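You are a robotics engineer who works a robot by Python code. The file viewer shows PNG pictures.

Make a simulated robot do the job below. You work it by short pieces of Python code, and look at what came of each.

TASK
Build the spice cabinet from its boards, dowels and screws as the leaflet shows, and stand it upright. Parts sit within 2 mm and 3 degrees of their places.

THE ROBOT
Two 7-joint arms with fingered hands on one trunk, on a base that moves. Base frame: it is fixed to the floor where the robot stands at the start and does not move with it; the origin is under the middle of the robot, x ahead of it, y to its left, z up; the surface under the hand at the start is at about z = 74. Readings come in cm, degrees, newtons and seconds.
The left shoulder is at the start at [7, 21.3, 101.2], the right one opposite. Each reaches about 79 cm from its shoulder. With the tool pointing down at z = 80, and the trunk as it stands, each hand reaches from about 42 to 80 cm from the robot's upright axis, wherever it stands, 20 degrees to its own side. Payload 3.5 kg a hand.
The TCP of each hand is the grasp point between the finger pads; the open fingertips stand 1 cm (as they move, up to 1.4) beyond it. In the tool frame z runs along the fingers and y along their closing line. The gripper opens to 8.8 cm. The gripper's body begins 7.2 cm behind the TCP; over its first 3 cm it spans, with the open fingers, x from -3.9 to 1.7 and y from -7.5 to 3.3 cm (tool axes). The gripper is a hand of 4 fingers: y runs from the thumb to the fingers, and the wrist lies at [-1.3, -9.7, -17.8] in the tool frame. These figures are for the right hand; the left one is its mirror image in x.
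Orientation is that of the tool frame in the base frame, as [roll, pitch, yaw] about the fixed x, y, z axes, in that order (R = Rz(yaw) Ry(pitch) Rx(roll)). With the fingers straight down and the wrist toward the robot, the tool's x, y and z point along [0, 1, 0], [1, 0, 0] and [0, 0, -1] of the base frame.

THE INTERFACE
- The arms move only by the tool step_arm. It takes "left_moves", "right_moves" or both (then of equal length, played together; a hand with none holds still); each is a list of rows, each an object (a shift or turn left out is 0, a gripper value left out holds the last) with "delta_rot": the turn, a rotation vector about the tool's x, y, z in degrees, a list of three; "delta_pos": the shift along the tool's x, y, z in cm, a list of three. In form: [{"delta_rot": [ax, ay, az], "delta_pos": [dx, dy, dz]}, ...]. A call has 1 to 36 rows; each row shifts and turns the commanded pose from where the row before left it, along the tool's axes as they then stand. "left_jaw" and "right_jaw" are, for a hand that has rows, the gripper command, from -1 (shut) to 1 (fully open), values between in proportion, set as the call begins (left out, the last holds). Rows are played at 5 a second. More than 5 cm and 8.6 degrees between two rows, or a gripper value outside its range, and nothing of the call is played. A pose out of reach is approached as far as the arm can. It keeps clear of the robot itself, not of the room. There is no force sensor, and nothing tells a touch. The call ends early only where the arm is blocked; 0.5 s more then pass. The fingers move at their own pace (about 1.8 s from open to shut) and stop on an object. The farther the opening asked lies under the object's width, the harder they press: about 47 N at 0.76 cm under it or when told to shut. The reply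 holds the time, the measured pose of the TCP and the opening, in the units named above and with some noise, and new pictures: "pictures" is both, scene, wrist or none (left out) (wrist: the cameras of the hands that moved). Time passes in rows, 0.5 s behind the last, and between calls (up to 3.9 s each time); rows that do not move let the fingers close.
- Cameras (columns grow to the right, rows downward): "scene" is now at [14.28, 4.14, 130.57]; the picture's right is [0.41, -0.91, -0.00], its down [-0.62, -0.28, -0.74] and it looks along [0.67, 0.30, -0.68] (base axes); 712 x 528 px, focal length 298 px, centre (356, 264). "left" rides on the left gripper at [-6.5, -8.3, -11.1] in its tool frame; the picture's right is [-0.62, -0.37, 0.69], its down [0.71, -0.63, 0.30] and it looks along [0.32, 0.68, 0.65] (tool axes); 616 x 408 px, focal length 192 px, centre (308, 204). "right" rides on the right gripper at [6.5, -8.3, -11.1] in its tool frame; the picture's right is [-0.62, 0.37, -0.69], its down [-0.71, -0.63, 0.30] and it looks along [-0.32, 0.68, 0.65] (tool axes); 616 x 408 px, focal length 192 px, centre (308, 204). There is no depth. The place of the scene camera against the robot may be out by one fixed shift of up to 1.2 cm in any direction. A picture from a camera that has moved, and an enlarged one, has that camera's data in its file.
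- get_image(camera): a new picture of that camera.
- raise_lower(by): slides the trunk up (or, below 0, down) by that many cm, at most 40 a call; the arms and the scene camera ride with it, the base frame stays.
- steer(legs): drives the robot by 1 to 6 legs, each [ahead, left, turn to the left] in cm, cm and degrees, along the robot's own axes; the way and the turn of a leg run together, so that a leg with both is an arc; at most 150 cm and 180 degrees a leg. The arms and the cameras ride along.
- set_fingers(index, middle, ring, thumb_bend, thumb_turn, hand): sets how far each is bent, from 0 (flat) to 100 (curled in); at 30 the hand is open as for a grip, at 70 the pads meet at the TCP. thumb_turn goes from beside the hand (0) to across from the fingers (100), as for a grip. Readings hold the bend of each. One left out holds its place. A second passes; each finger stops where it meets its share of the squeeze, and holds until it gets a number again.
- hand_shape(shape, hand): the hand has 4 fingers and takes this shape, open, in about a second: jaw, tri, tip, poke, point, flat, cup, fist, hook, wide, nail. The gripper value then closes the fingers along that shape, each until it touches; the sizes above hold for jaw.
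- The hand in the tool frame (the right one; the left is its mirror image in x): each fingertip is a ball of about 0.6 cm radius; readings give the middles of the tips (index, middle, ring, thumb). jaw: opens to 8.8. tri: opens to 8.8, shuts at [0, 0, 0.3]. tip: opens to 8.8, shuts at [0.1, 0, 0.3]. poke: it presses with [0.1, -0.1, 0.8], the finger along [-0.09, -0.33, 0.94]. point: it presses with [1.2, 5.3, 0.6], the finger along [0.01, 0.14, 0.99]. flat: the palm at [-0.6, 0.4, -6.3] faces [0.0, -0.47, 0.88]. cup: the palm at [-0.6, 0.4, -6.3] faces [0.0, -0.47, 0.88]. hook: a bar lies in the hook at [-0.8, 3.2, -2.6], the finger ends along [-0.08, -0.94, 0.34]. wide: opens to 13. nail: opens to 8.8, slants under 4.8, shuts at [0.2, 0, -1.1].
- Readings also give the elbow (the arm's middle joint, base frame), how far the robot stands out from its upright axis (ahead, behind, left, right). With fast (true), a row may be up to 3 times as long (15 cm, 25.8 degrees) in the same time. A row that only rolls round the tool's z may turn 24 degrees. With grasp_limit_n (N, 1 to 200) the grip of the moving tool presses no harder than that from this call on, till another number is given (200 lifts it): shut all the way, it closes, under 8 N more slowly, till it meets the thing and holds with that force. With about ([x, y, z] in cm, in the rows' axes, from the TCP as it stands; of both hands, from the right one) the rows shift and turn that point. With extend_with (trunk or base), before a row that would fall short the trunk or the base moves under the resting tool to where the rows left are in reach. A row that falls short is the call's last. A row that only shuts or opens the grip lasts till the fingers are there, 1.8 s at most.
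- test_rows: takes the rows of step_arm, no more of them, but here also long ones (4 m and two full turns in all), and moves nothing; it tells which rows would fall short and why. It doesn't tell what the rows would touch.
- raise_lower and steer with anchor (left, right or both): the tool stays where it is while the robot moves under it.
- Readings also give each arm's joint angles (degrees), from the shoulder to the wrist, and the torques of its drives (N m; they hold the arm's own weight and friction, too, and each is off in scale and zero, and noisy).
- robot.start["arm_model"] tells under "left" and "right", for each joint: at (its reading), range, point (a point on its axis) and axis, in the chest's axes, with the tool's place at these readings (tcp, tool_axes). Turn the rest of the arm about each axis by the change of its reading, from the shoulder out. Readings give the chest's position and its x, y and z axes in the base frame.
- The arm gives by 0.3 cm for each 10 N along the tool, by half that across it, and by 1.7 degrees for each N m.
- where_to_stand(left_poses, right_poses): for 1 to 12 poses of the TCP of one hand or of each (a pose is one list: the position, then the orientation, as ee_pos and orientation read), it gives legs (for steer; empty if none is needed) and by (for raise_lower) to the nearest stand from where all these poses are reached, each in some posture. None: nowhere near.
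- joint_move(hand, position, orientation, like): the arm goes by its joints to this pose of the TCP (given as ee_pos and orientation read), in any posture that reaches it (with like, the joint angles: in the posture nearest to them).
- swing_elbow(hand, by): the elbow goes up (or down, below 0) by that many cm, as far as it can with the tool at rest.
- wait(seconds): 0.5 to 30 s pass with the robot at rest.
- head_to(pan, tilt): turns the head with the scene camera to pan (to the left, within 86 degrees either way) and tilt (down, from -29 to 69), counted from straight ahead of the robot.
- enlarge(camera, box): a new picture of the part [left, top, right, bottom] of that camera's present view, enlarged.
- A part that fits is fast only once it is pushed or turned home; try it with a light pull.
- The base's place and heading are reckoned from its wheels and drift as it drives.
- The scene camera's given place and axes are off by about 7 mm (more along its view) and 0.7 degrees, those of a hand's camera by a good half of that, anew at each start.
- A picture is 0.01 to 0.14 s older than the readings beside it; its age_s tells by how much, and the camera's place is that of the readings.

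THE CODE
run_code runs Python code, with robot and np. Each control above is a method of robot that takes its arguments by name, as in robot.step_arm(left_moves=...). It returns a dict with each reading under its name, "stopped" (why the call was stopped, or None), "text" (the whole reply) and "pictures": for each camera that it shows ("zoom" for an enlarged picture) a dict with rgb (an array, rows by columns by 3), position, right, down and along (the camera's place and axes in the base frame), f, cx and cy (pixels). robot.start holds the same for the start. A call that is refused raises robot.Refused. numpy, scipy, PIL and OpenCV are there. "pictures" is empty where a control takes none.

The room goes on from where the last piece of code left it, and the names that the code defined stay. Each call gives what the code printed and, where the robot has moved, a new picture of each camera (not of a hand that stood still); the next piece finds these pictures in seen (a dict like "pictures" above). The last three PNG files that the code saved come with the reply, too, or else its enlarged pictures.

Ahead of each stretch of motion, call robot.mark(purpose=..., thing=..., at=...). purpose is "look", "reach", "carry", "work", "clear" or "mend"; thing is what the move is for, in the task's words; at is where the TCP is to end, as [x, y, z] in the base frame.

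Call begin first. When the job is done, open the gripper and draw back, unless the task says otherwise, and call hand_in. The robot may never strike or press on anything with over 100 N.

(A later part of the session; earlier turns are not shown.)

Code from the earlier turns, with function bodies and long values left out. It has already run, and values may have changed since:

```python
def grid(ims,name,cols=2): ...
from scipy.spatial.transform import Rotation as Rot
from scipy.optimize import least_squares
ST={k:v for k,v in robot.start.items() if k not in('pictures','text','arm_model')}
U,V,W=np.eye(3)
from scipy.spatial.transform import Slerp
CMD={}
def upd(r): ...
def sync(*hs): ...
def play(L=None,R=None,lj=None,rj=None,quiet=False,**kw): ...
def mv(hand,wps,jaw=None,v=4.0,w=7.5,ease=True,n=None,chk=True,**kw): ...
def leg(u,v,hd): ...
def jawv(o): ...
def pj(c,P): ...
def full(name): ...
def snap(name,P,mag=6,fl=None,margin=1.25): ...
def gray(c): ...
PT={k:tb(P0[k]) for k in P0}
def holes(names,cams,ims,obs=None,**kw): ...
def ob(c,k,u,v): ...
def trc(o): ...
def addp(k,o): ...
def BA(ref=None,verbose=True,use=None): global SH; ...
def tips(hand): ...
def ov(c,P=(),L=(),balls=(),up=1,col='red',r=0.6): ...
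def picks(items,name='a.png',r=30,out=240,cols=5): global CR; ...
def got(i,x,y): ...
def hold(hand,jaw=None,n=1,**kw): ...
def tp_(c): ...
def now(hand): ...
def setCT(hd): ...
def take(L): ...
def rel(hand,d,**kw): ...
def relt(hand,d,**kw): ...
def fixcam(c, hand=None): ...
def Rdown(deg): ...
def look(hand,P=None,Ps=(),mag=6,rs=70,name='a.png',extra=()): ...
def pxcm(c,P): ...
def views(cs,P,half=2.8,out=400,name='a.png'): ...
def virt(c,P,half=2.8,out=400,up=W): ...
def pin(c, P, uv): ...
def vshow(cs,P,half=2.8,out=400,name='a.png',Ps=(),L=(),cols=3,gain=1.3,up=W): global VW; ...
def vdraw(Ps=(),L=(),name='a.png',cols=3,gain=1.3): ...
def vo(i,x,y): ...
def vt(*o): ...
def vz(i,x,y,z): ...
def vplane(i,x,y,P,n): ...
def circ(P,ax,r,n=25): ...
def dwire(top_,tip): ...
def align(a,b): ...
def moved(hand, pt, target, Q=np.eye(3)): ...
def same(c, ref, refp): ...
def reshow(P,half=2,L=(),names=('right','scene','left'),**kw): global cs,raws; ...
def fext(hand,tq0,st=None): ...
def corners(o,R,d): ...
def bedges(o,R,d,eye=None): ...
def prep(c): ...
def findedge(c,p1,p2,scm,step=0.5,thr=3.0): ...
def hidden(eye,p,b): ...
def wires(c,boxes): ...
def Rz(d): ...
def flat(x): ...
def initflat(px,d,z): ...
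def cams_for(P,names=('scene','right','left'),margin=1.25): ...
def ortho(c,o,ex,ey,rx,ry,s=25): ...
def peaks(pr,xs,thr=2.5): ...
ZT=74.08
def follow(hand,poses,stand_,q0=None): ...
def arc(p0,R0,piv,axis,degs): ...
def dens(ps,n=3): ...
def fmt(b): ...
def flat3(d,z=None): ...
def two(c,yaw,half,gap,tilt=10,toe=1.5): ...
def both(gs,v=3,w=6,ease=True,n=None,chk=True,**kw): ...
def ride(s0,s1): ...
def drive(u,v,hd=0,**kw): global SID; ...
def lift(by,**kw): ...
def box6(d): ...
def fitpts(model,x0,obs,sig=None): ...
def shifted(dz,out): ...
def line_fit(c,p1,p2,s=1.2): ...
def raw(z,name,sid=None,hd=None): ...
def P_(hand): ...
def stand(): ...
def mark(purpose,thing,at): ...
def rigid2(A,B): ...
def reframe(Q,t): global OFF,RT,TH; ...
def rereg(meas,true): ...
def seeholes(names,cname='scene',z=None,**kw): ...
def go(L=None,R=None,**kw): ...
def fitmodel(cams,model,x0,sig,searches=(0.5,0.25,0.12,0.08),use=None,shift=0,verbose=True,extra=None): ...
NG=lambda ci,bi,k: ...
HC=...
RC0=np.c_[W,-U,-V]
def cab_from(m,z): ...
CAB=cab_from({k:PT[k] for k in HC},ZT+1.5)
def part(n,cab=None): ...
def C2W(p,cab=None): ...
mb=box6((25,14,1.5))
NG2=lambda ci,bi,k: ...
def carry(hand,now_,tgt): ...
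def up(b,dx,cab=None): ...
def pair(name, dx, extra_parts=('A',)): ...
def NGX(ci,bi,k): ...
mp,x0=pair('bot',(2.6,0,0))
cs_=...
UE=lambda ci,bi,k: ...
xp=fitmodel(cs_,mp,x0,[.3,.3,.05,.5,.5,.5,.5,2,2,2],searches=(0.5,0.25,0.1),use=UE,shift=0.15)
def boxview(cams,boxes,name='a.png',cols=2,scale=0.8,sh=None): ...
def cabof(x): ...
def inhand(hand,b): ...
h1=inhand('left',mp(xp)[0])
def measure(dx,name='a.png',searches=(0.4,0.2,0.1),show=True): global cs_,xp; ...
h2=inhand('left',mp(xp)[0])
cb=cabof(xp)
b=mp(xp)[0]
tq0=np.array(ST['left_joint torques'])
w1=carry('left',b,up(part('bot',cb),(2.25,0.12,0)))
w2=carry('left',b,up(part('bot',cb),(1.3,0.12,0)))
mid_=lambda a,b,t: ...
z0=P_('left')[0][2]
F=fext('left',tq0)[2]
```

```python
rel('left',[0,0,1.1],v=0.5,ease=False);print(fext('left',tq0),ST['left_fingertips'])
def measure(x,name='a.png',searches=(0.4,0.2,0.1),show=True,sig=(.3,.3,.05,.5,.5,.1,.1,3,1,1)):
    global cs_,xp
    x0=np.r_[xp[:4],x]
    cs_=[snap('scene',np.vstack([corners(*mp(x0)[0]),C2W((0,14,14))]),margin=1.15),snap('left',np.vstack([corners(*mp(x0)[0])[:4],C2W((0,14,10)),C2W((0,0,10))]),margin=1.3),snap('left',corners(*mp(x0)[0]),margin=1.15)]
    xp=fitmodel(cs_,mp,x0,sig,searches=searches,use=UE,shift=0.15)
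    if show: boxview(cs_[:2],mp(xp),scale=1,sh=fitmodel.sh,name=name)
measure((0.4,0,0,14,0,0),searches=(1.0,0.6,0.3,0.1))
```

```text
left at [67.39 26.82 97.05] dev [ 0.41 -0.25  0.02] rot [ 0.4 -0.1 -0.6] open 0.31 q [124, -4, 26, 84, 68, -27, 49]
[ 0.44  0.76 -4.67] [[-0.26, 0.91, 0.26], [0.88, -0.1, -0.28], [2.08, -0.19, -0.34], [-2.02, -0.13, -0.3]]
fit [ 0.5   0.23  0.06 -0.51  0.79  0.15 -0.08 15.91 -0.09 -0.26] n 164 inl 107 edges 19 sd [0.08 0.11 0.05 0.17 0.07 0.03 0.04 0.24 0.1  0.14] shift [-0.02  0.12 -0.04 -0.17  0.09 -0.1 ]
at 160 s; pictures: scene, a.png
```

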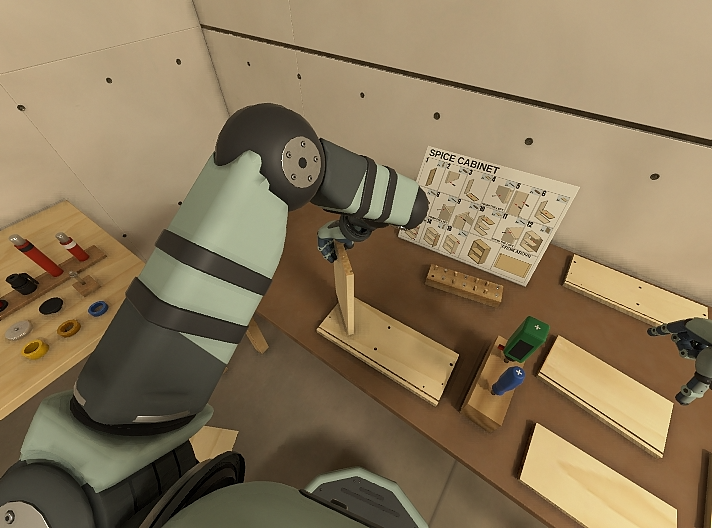

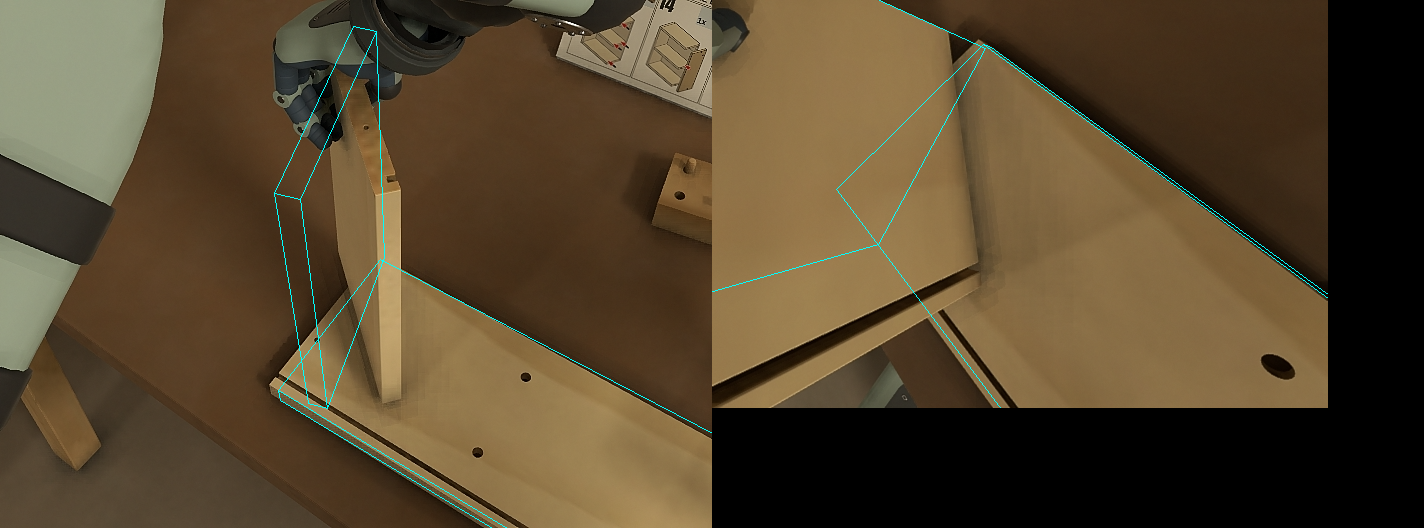

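```python
mark('mend','bottom board',[62,21,98])
hold('left',jawv(4.5));print(ST['left_fingertips'])
fs=full('scene')
c=snap('scene',np.vstack([corners(*mp(np.r_[xp[:4],0.5,0,0,45,0,0])[0]),C2W((0,14,20))]),margin=1.15)
m=seeholes(['A_sB','A_d1','A_d2','A_dT','A_sT','A_sR'],search=2);print(m);CAB=cab_from(m,ZT+1.5)
for k in HC: PT[k]=C2W(HC[k])
xp=np.zeros(10);boxview([c,snap('left',corners(*mp(np.r_[xp[:4],0.5,0,0,45,0,0])[0]))],mp(np.r_[xp[:4],0.5,0,0,45,0,0]),scale=1)
```

```text
left at [67.47 26.62 97.14] dev [ 0.48 -0.45  0.11] rot [ 0.   0.  -0.7] open 4.48 q [124, -4, 26, 83, 68, -28, 49]
[[-0.51, 2.81, 0.4], [0.86, 2.77, 0.29], [2.3, 2.92, -0.09], [-0.06, -2.73, 0.28]]
{'A_sB': array([63.  , 27.05, 75.59]), 'A_d1': array([69.47, 12.17, 75.59]), 'A_d2': array([62.35, 11.96, 75.59]), 'A_dT': array([69.49, -5.39, 75.59]), 'A_sT': array([63.98, -5.57, 75.59]), 'A_sR': array([60.93, -2.2 , 75.59])}
cab yaw 1.71 err 0.07
at 162 s; pictures: scene, left, a.png
```

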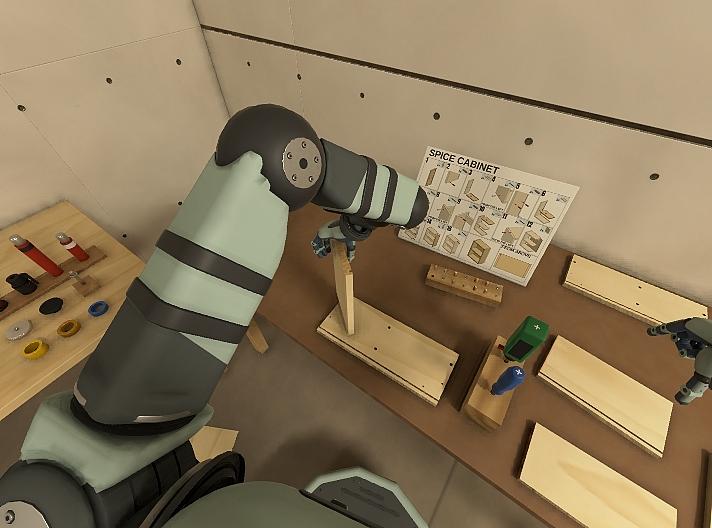

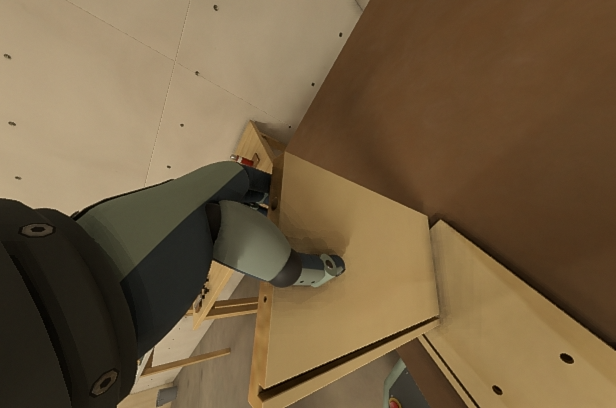

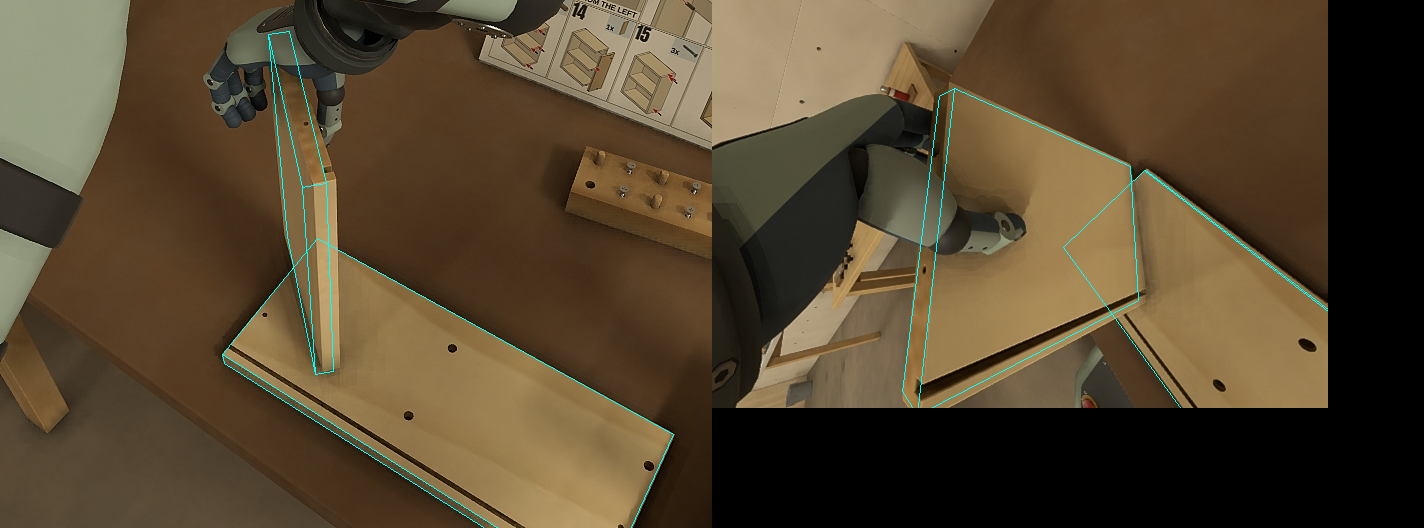

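```python
dv=P_('left')[0]-CMD['left'][0];dB=PT['A_dB'];zz=CMD['left'][0][2]+0.8
Rl=Rdown(91.7)
def onarc(a,r,side=0): return np.r_[(dB+Rz(1.7+a)@np.array([-r,side,0])-dv)[:2],zz]
mv('left',[(onarc(47,4,-0.4),Rl),onarc(47,8.3,-0.4),onarc(30,8.0),onarc(15,7.6),onarc(0,7.5)],v=2)
hold('left',-1,grasp_limit_n=8);print(ST['left_fingertips'])
measure((0.7,0,0,0,0,0),searches=(0.7,0.4,0.2,0.1))
```

```text
left at [61.07 26.74 97.83] dev [ 0.53 -0.63 -0.  ] rot [ 0.3  0.1 -0.3] open 4.48 q [134, 3, 29, 109, 65, -18, 68]
left at [60.92 26.98 97.93] dev [ 0.38 -0.39  0.1 ] rot [ 0.3  0.1 -0.3] open 0.63 q [134, 3, 29, 109, 65, -18, 68]
[[-0.52, 0.38, 0.31], [0.98, 0.27, 0.29], [2.32, 0.01, -0.04], [0.03, -2.11, 0.24]]
fit [ 0.26  0.07 -0.    0.07  0.77  0.09  0.04  5.8   0.63 -0.46] n 270 inl 211 edges 16 sd [0.08 0.09 0.05 0.13 0.09 0.03 0.04 0.27 0.13 0.16] shift [-0.21  0.13  0.12 -0.07  0.1  -0.06]
at 168 s; pictures: scene, left, a.png
```

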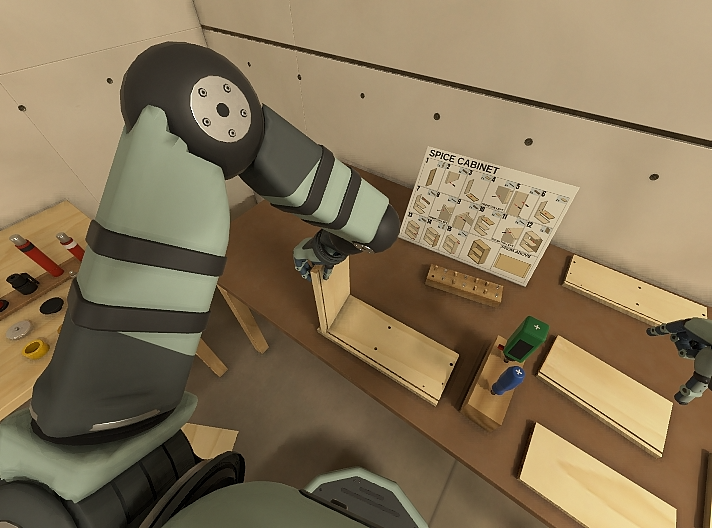

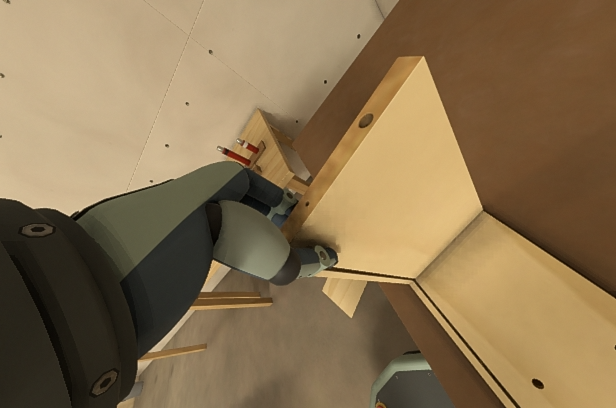

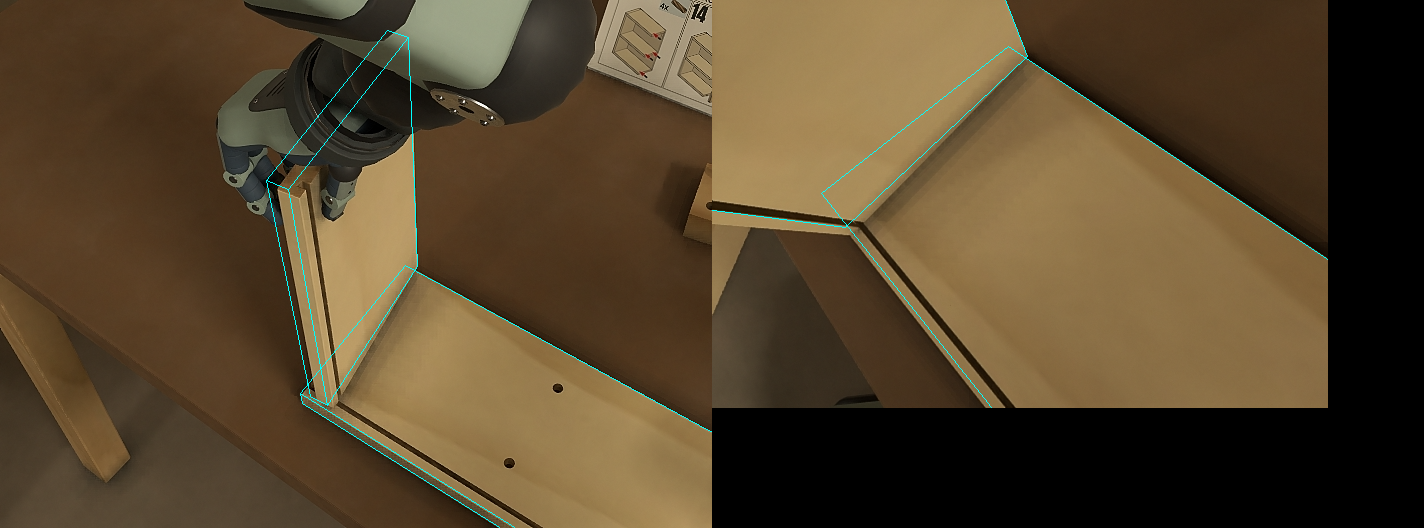

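```python
measure((0.6,0,0,9,0,0),searches=(0.5,0.25,0.1),show=False)
a=xp[7];rel('left',Rz(1.7)@[0,7.5*np.radians(a)+0.05,0],v=0.5)
measure((xp[4],0,0,0,0,0),searches=(0.5,0.25,0.1));print(ST['left_fingertips'])
```

```text
fit [ 0.27  0.03  0.03  0.13  1.06  0.09  0.14  8.15 -0.21  0.14] n 379 inl 358 edges 20 sd [0.05 0.09 0.04 0.09 0.07 0.03 0.03 0.14 0.09 0.06] shift [-0.25  0.18  0.11 -0.07  0.07 -0.07]
left at [60.8  27.97 97.95] dev [ 0.3  -0.52  0.12] rot [ 0.2  0.1 -0.4] open 0.64 q [134, 4, 28, 109, 64, -17, 66]
fit [0.15 0.08 0.04 0.15 0.96 0.06 0.11 2.28 0.05 0.05] n 379 inl 346 edges 19 sd [0.05 0.08 0.05 0.12 0.07 0.03 0.04 0.15 0.09 0.07] shift [-0.14  0.12  0.23 -0.12  0.15 -0.09]
[[-0.66, 0.04, 0.27], [0.98, 0.04, 0.26], [2.26, 0.06, -0.04], [0.12, -2.15, 0.18]]
at 169 s; pictures: scene, left, a.png
```

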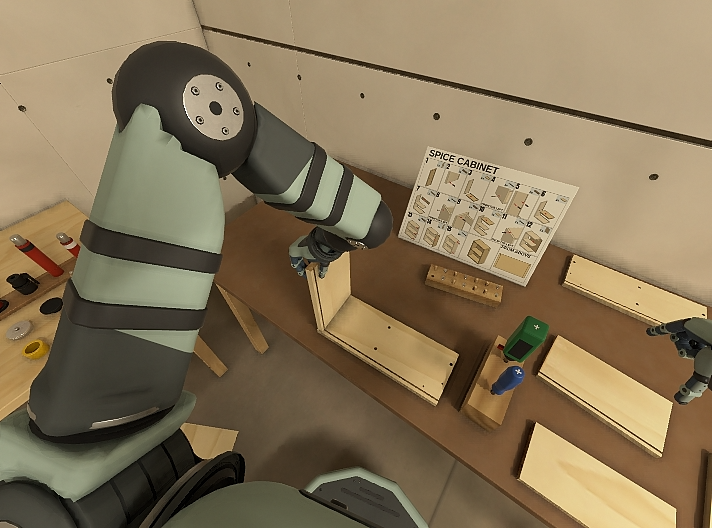

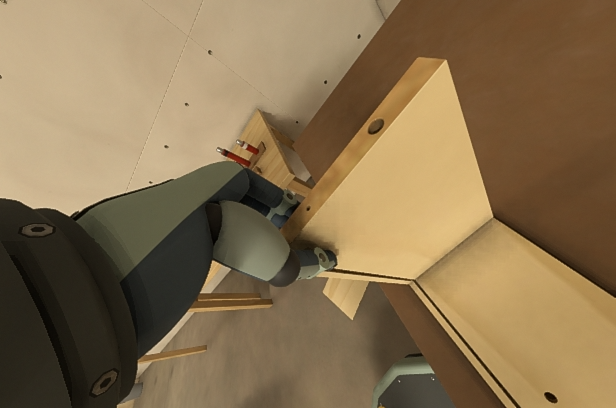

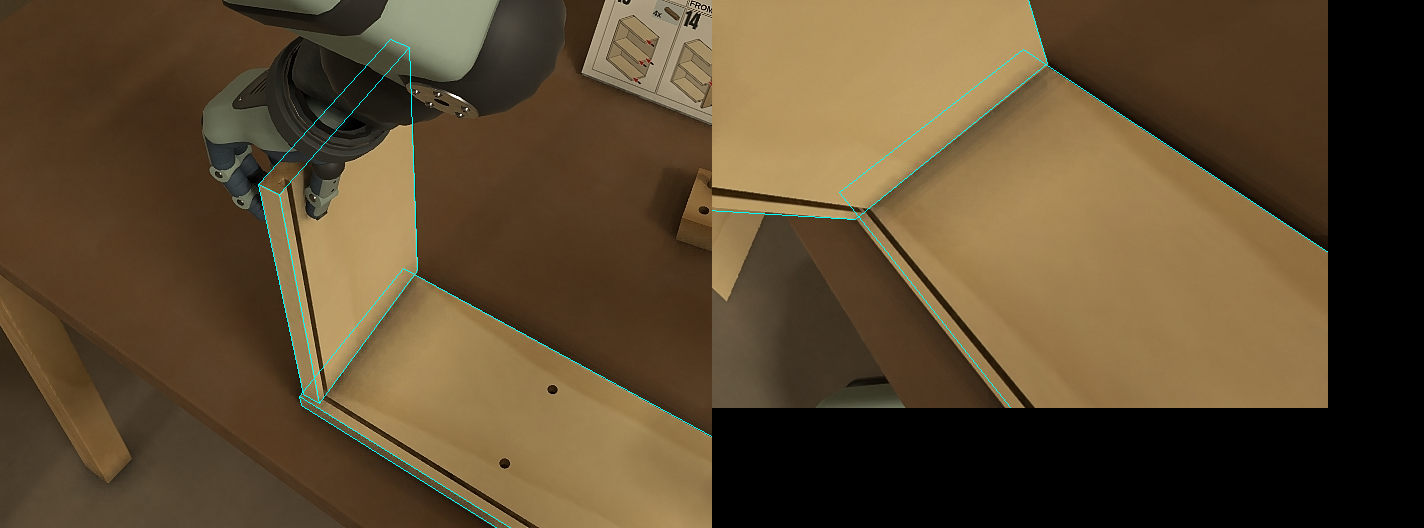

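```python
rel('left',Rz(1.7)@[0,0.36,0],v=0.5)
measure((xp[4],0,0,0,0,0),searches=(0.3,0.1),show=False)
hold('left',jawv(4.5))
def Rpoke(hand,yaw,dirn=-W):
    f=np.array([-0.09 if hand=='right' else 0.09,-0.33,0.94]);R=Rdown(yaw);return align(R@f,np.array(dirn,float))@R
PK={'right':np.array([0.2,0.2,0.3]),'left':np.array([-0.2,0.2,0.3])}
cb=cabof(xp);tp_top=C2W((25+xp[4],3.48,0.75),cb);Rk=Rpoke('left',25)
mark('work','bottom board',tp_top)
dv=P_('left')[0]-CMD['left'][0]
mv('left',[CMD['left'][0]+[0,-0.3,5.5],(tp_top+[0,0,2.6]-Rk@PK['left']-dv,Rk)],v=3)
upd(robot.hand_shape(shape='poke',hand='left'));upd(robot.wait(seconds=0.6));print(ST['left_fingertips'])
raws=[snap('left',[tp_top+[0,0,1]],mag=4),snap('scene',[tp_top])]
vshow(raws,tp_top+[0,0,1],half=3,L=[circ(tp_top,W,0.4),circ(tips('left')[0],W,0.6)]);print(tp_top,tips('left')[0])
```

```text
left at [60.8  28.33 97.81] dev [ 0.31 -0.52 -0.02] rot [ 0.2  0.1 -0.4] open 0.64 q [134, 5, 28, 109, 64, -17, 66]
fit [ 0.19  0.17  0.05  0.18  0.99  0.07  0.12 -0.4   0.04 -0.01] n 383 inl 347 edges 19 sd [0.05 0.08 0.05 0.12 0.08 0.03 0.04 0.16 0.09 0.07] shift [-0.09  0.2   0.23 -0.12  0.14 -0.1 ]
left at [60.82 28.48 97.95] dev [ 0.32 -0.36  0.12] rot [ 0.3  0.1 -0.3] open 4.73 q [134, 5, 28, 109, 64, -17, 66]
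left at [ 68.48  27.36 104.24] dev [ 0.44 -0.39 -0.06] rot [ 0.3 -0.  -0. ] open 4.51 q [148, 26, 21, 125, 31, 32, 1]
[[-0.24, -0.01, 0.19], [0.83, -0.3, -3.95], [2.16, -0.64, -4.59], [-0.54, -0.29, -3.31]]
[ 68.71  27.31 101.62] [ 68.62  27.11 104.08]
at 177 s; pictures: scene, left, a.png
```

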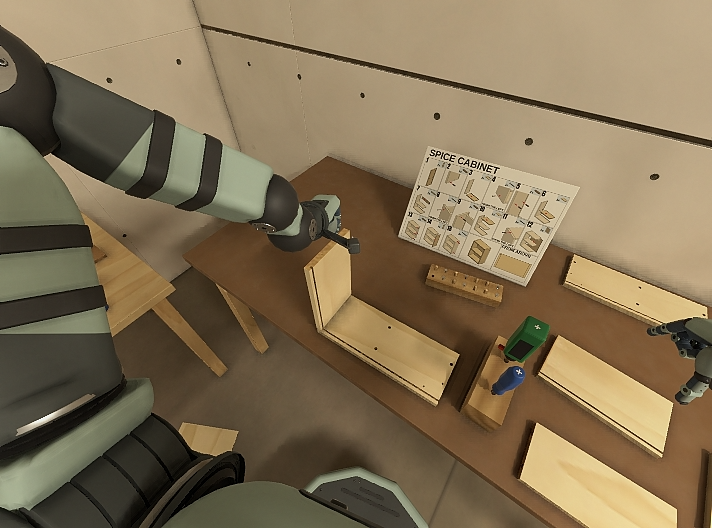

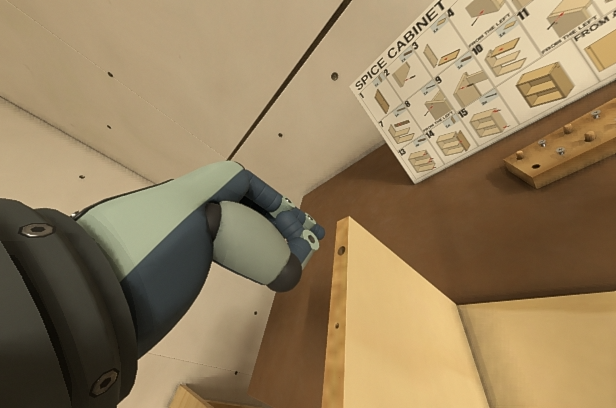

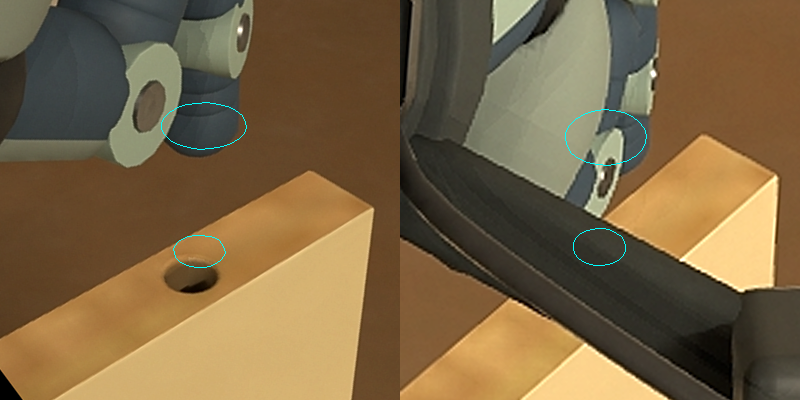

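```python
c=snap('left',corners(*mp(xp)[0]),margin=1.15);mb.R0=mp(xp)[0][1]
xb=fitmodel([c],mb,np.r_[corners(*mp(xp)[0]).mean(0)+[-0.1,0,-0.3],0,0,0],[.5,.5,.5,.5,.5,.5],searches=(0.5,0.25,0.1))
o,R,d=mb(xb)[0];hq=o+R@[25,3.48,0.75];print(hq,vz(0,190,276,hq[2]))
hq=vz(0,190,276,hq[2])
def press(hand,depth,step=0.6,Fmax=40,dirn=-W,tq=None,stall=0.08):
    tq=np.array(ST[hand+'_joint torques']) if tq is None else tq;p0=P_(hand)[0];last=0
    for i in range(int(round(depth/step))):
        rel(hand,dirn*step,n=2,quiet=True);F=fext(hand,tq);s=(P_(hand)[0]-p0)@dirn
        print('  travel %.2f'%s,'F',F,ST[hand+'_fingertips'][0])
        if -F@dirn>Fmax: break
t=tips('left')[0];tq0=np.array(ST['left_joint torques'])
mv('left',[CMD['left'][0]+(hq+[0,0,1.2]-t),CMD['left'][0]+(hq+[0,0,0.45]-t)],v=0.8)
press('left',3.0,tq=tq0,Fmax=33)
raws=[snap('left',[hq],mag=4),snap('scene',[C2W((0,14,0.75))])]
vshow(raws,[hq,C2W((0,14,0.75),cb)],half=3);
```

```text
fit [64.97 27.18 88.82 -0.24  0.16 -0.41] n 117 inl 117 edges 5 sd [0.11 0.07 0.12 0.19 0.26 0.22] shift 
[ 68.53  27.31 101.3 ] [ 68.45  27.23 101.3 ]
left at [ 68.47  27.39 101.96] dev [ 0.6  -0.48 -0.02] rot [ 0.3  0.1 -0.4] open 0.02 q [144, 26, 20, 125, 29, 36, -1]
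  travel 0.37 F [1.66 0.3  2.55] [-0.24, -0.01, 0.19]
  travel 0.41 F [-0.58  0.1  10.76] [-0.16, 0.1, 0.26]
  travel 0.63 F [-0.5   0.74 19.88] [-0.2, -0.09, 0.26]
  travel 0.82 F [ 2.92  0.99 22.52] [-0.22, 0.05, 0.17]
  travel 1.11 F [ 2.84  1.19 27.26] [-0.22, 0.05, 0.17]
at 183 s; pictures: scene, left, a.png
```

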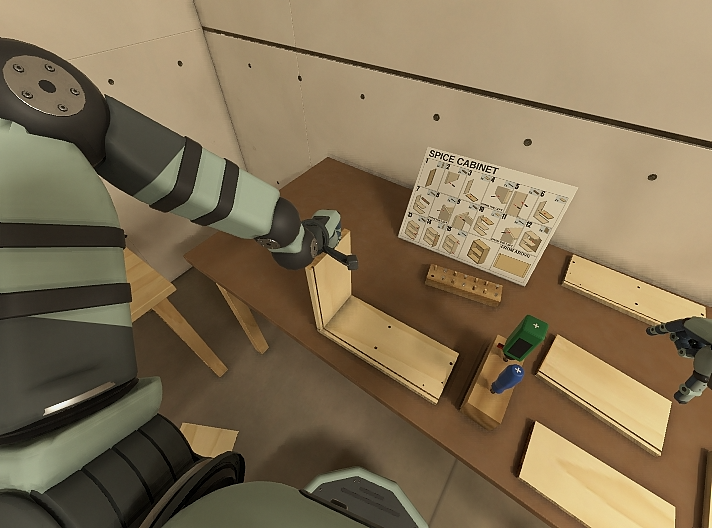

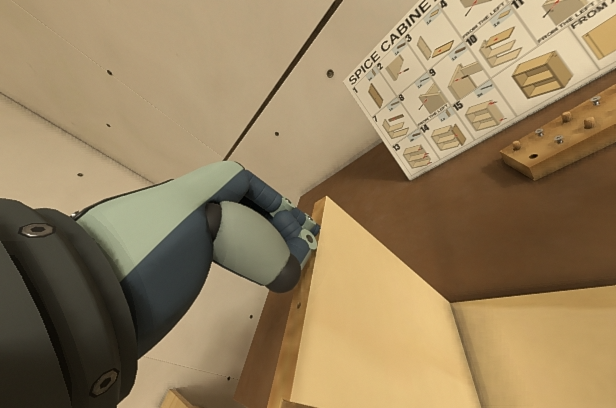

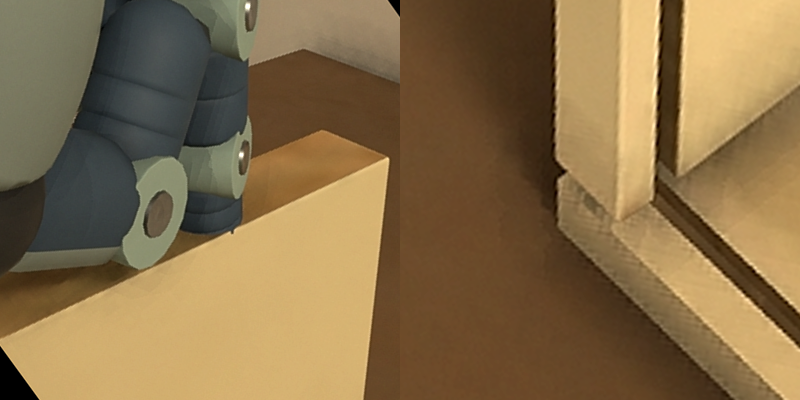

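```python
press('left',2.4,tq=tq0,Fmax=42)
raws=[snap('left',[hq],mag=4),snap('scene',[C2W((0,14,0.75))]),snap('left',[C2W((0,0,1.5))])]
vshow(raws,[hq,C2W((0,14,0.75),cb),C2W((0,0,1.5),cb)],half=3);
```

```text
travel 0.36 F [-2.76  0.76 34.59] [-0.26, 0.19, 0.33]
  travel 0.68 F [-1.78  0.3  37.89] [-0.14, 0.21, 0.27]
  travel 0.86 F [ 1.07  1.49 42.55] [-0.13, 0.28, 0.28]
at 185 s; pictures: scene, left, a.png
```

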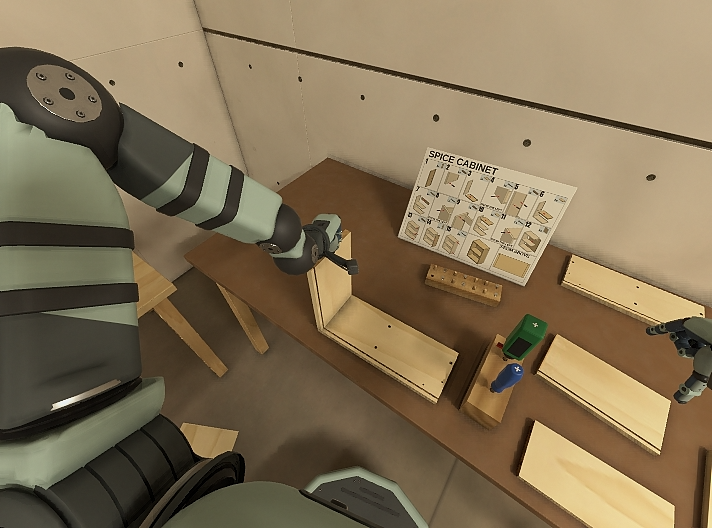

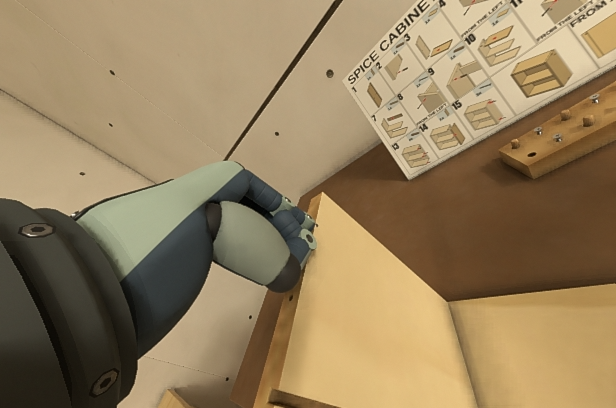

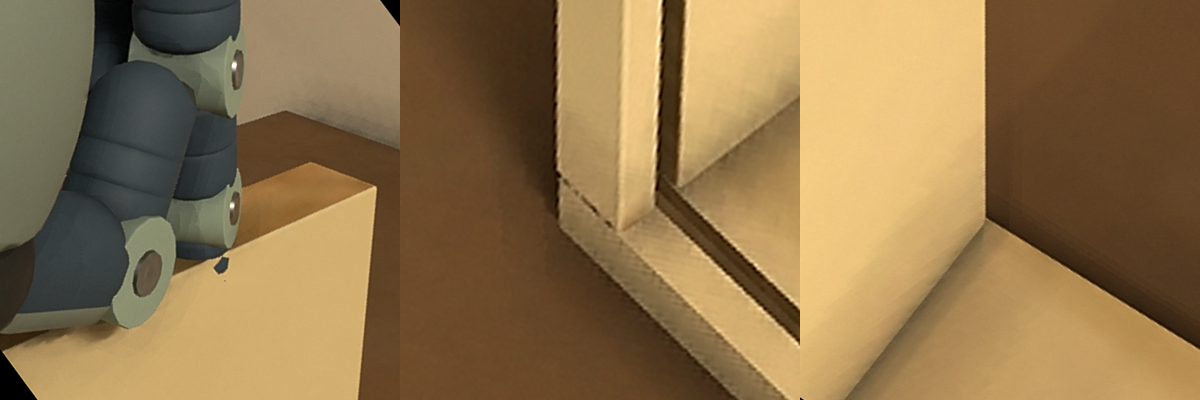

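```python
mark('clear','bottom board',[62,22,110])
mv('left',[CMD['left'][0]+[0,0,4.5],([66,24,111],Rdown(25))],v=2.5)
CAB=cabof(xp);xp[:4]=0
c=snap('scene',np.vstack([corners(*part('bot')),C2W((0,14,34))]),margin=1.15)
xp=fitmodel([c],mp,np.zeros(10),[.3,.3,.01,.5,.3,.05,.05,3,1,1],searches=(0.4,0.2,0.1),use=UE)
mark('look','back panel',[66,24,111])
upd(robot.head_to(pan=84,tilt=55))
boxview([c],mp(xp),scale=0.7)
```

```text
left at [ 66.35  23.47 110.76] dev [ 0.35 -0.53 -0.24] rot [ 0.1  0.  -0.1] open 0.02 q [158, 19, 28, 115, 40, -9, 1]
fit [-0.11  0.13  0.    0.01  0.02  0.   -0.    1.21 -0.09 -0.11] n 17 inl 10 edges 4 sd [0.23 0.24 0.01 0.49 0.23 0.05 0.05 0.65 0.48 0.61] shift
at 189 s; pictures: scene, right, left, a.png
```

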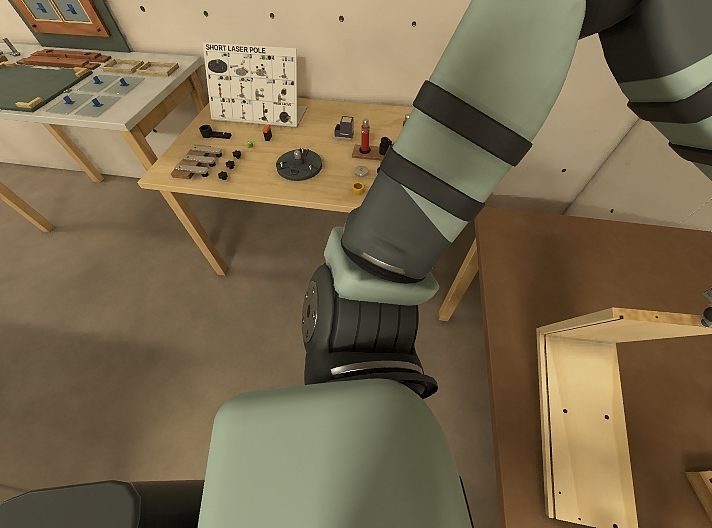

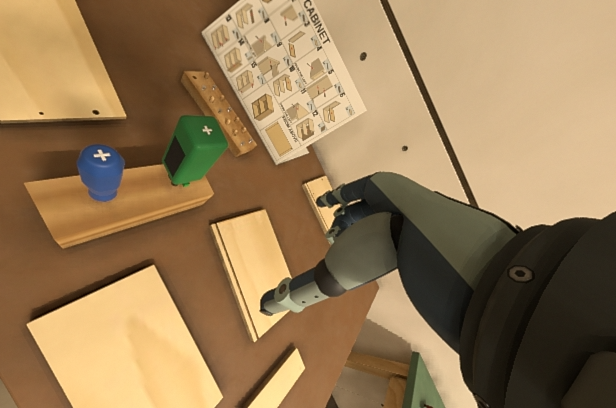

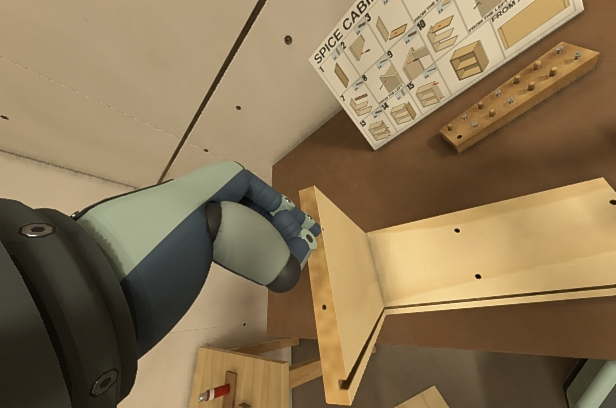

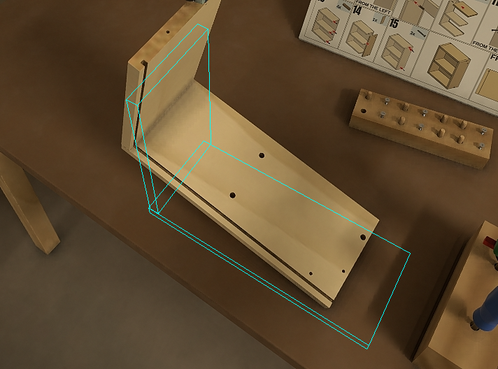

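```python
fs=full('scene');fl=full('left')
def asm(names):
    def m(x):
        R=Rot.from_rotvec(np.radians(x[3:6])).as_matrix()@m.R0;return [part(n,(np.array(x[:3]),R)) for n in names]
    m.R0=RC0;return m
ma=asm(['A','bot'])
def fitcab(model,x0,obs,sig=None):
    def res(x):
        R=Rot.from_rotvec(np.radians(x[3:6])).as_matrix()@model.R0
        r=[(pj(c,x[:3]+R@np.array(q,float))[0]-[u,v])/pxcm(c,x[:3])/0.1 for c,q,u,v in obs]
        return np.r_[np.concatenate(r),(x-x0)/sig if sig is not None else []]
    s=least_squares(res,np.array(x0,float),loss='soft_l1');print('pts',s.x,np.abs(s.fun).max().round(1));return s.x
xa=fitcab(ma,[70,30,85,16,0,0],[(fs,HC['A_d1'],606.5,417),(fs,HC['A_d2'],566,411),(fs,HC['A_sR'],561,495),(fs,HC['A_sT'],584,524),(fl,HC['A_d1'],457,230.5),(fl,HC['A_d2'],478,276.5),(fl,HC['A_dT'],612,202),(fl,(25,9,0.75),324.5,307.5),(fl,(25,0,1.5),314,186)])
print(corners(*ma(xa)[0]));print(tips('left')[0],xa[:3]+ma(xa)[0][1]@[25,3.48,0.75])
c=snap('left',[tips('left')[0]],mag=5);grid([c['rgb'],ov(fs,L=wires(fs,ma(xa)))],'a.png')
```

```text
pts [72.73 32.09 88.21 17.89 -6.68  1.77] 8.3
[[72.9  32.56 86.79]
 [74.54  0.21 76.43]
 [59.   32.38 85.13]
 [60.64  0.04 74.77]
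 [72.73 32.09 88.21]
 [74.37 -0.25 77.85]
 [58.83 31.92 86.54]
 [60.47 -0.42 76.18]]
[ 66.77  23.52 110.42] [ 66.57  23.63 111.19]
at 189 s; pictures: a.png
```

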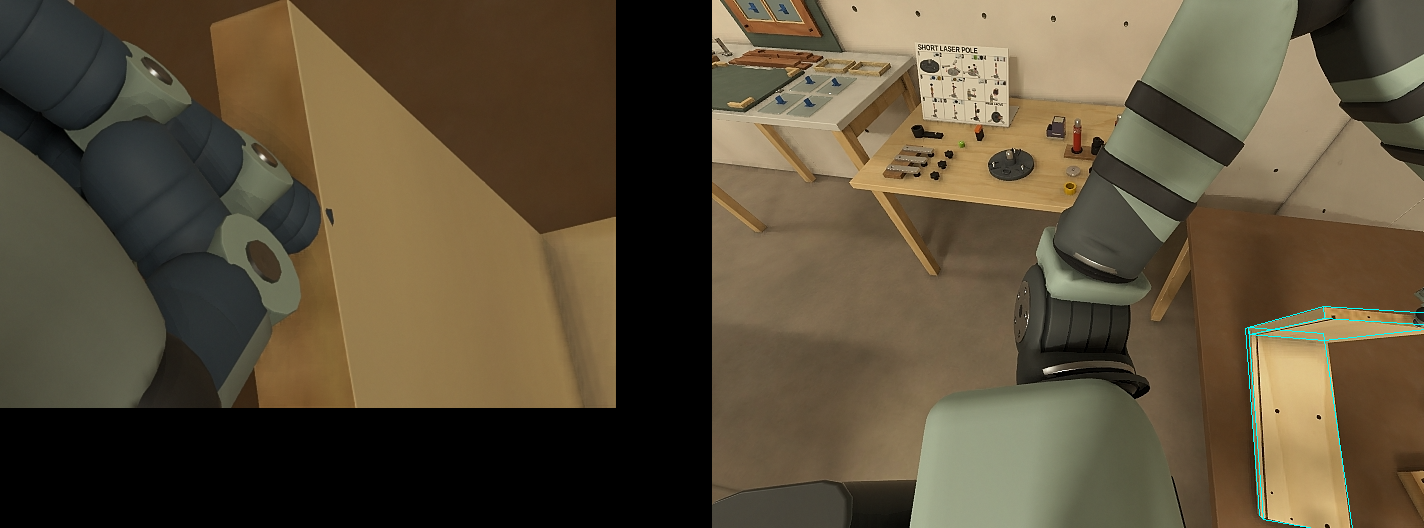

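```python
mark('mend','bottom board',[70,33.6,100.5])
upd(robot.head_to(pan=25,tilt=50))
b=ma(xa)[0];Rn=b[1];cn=xa[:3]+Rn@[-1.5,14,34];Rf=Rz(2)@RC0;hq=xa[:3]+Rn@[25,3.48,0.75];g_=Slerp([0,1],Rot.from_matrix([Rn,Rf]));wps=[]
for t in(0.25,0.5,0.75,1):
    q=np.r_[cn[:2],cn[2]+(ZT-cn[2])*t]+g_(t).as_matrix()@[26.5,3.48-14,0.75-34];wps.append(CMD['left'][0]+q-hq)
tq0=np.array(ST['left_joint torques'])
mv('left',wps,v=1.3);print(fext('left',tq0),tips('left')[0])
CAB=(np.r_[cn[:2],ZT]+Rf@[1.5,-14,-34],Rf)
for k in HC: PT[k]=C2W(HC[k])
m=seeholes(['A_d1','A_d2','A_dT','A_sT','A_sR'],search=2);print(m.keys());CAB=cab_from(m,ZT+1.5);print(CAB[0])
c=snap('scene',np.vstack([corners(*part('bot')),corners(*part('A'))]),margin=1.15);boxview([c],[part('A'),part('bot')],scale=0.8)
```

```text
left at [ 70.06  33.62 100.42] dev [ 0.64 -0.39  0.03] rot [ 0.1  0.  -0.3] open 0.02 q [140, 27, 18, 102, 29, 2, -15]
[ 5.73  4.07 -1.35] [ 70.32  33.53 100.04]
dict_keys(['A_d1', 'A_d2', 'A_dT', 'A_sT', 'A_sR'])
cab yaw 1.16 err 0.05
[73.66 34.27 75.58]
at 194 s; pictures: scene, left, a.png
```

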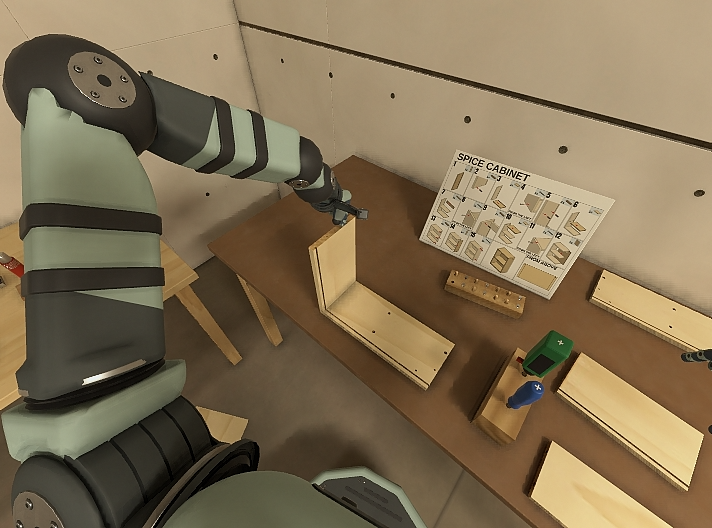

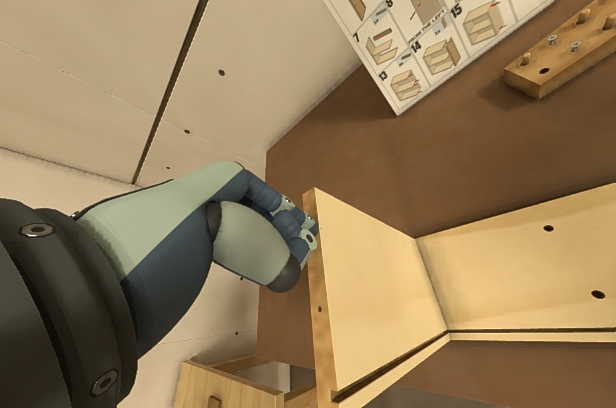

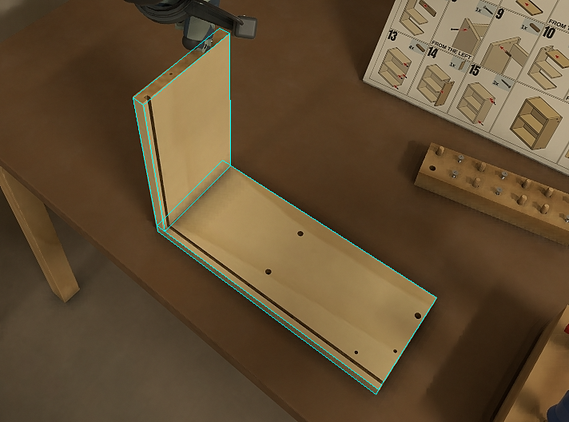

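```python
for k in HC: PT[k]=C2W(HC[k])
q=C2W((0,7,10));Rh=Rdown(55)
sync('right')
mv('right',[([72,-5,106],Rdown(30)),(q+[0,-3,9],Rh),q+[0,0,1.5]],v=4,jaw=jawv(6))
tqR=np.array(ST['right_joint torques']);mv('right',[q+[0,0,0.1]],v=0.6);print(fext('right',tqR))
tq0=np.array(ST['left_joint torques']);z0=P_('left')[0][2]
for i in range(4):
    rel('left',[0,0,0.6],n=2,quiet=True);F=fext('left',tq0);print(round(P_('left')[0][2]-z0,2),F,fext('right',tqR))
    if F[2]<-16: break
c=snap('left',[tips('left')[0]],mag=5);c2=snap('scene',[C2W((0,14,0.75))]);grid([c['rgb'],virt(c2,C2W((0,14,0.75)),3)['rgb']],'a.png')
```

```text
right at [66.77 24.1  77.14] dev [-0.09 -0.03  0.06] rot [-0.2  0.2 -0.1] open 6.32 q [79, -24, 52, 44, 29, 7, -53]
right at [66.89 24.32 76.38] dev [0.03 0.19 0.7 ] rot [ 0.3 -0.2 -0.1] open 5.9 q [76, -23, 57, 41, 30, 9, -59]
[ 0.15 -0.11 14.1 ]
0.05 [  2.95  -0.49 -13.35] [-0.77 -1.06 14.53]
0.66 [  0.26   1.52 -23.95] [ 1.4   1.64 15.28]
at 202 s; pictures: scene, right, left, a.png
```

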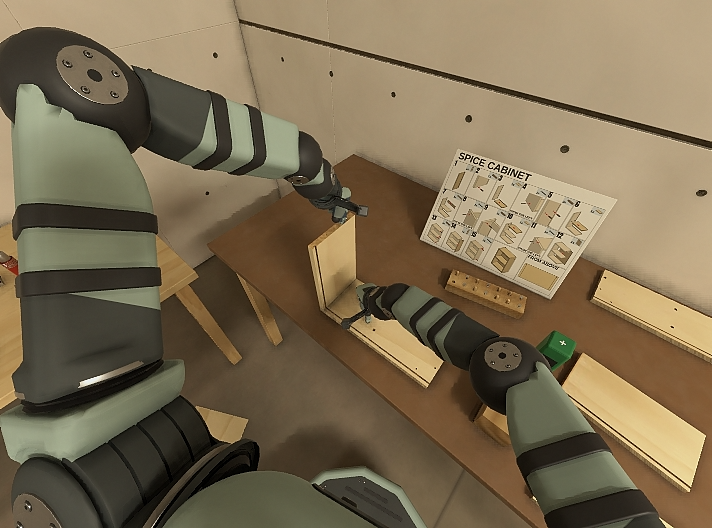

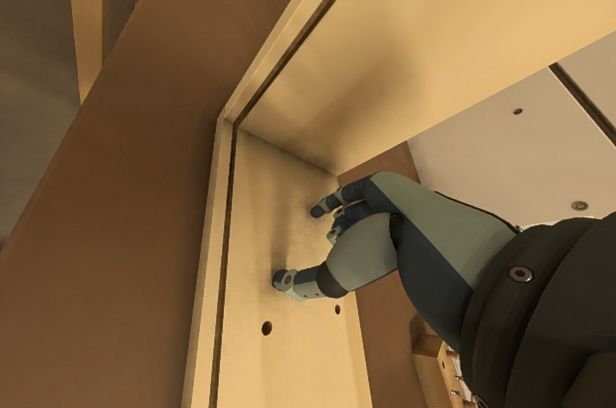

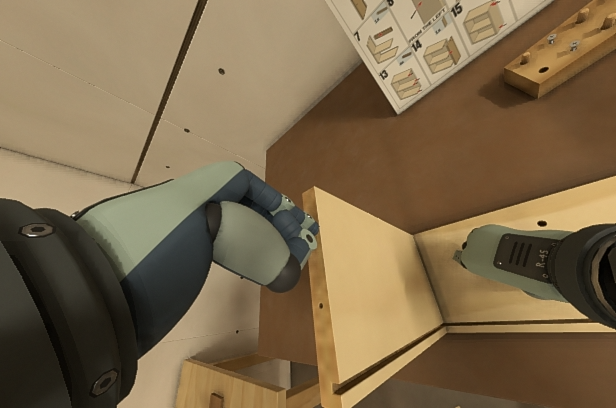

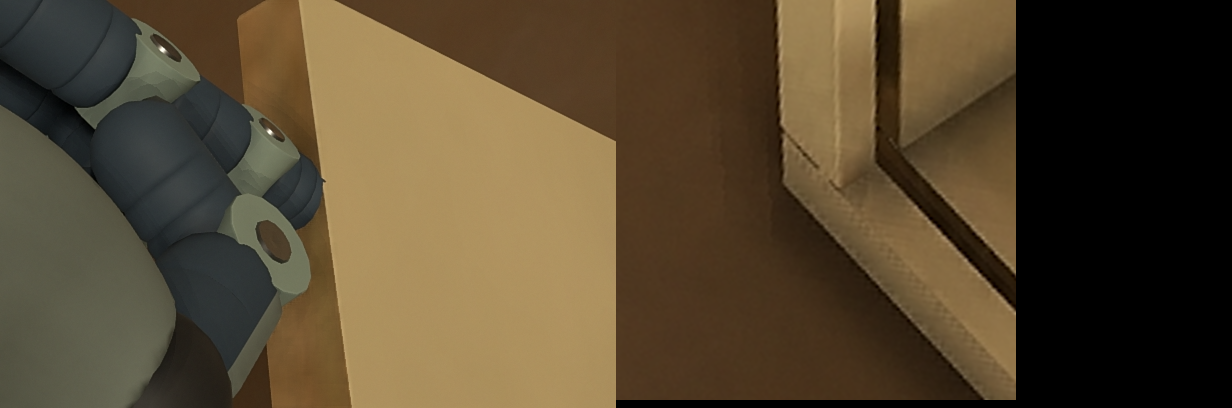

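```python
rel('right',[0,0,-0.6],v=0.4);print(fext('right',tqR))
t=tips('left')[0]
w=[moved('left',t,t+[0,0,0.2],Rz(-14)),moved('left',t,t+[0,0,0.5],Rz(10))]
mv('left',w,w=4);print(round(P_('left')[0][2]-z0,2),fext('left',tq0),fext('right',tqR),tips('left')[0])
c=snap('left',[tips('left')[0]],mag=5);c2=snap('scene',[C2W((0,14,0.75))]);grid([c['rgb'],virt(c2,C2W((0,14,0.75)),3)['rgb']],'a.png')
```

```text
right at [67.   24.37 76.44] dev [0.13 0.25 1.36] rot [ 0.1 -0.2 -0.1] open 5.64 q [64, -20, 88, 36, 33, 23, -92]
[ 6.68  1.87 18.7 ]
left at [ 69.76  33.74 102.21] dev [ 0.39 -0.28  0.12] rot [ 0.2 -0.2 -0.1] open 0.02 q [141, 23, 19, 102, 36, 0, -3]
1.88 [ 0.1   1.41 -1.46] [ 5.31  0.72 20.39] [ 69.85  33.57 101.97]
at 207 s; pictures: scene, left, a.png
```

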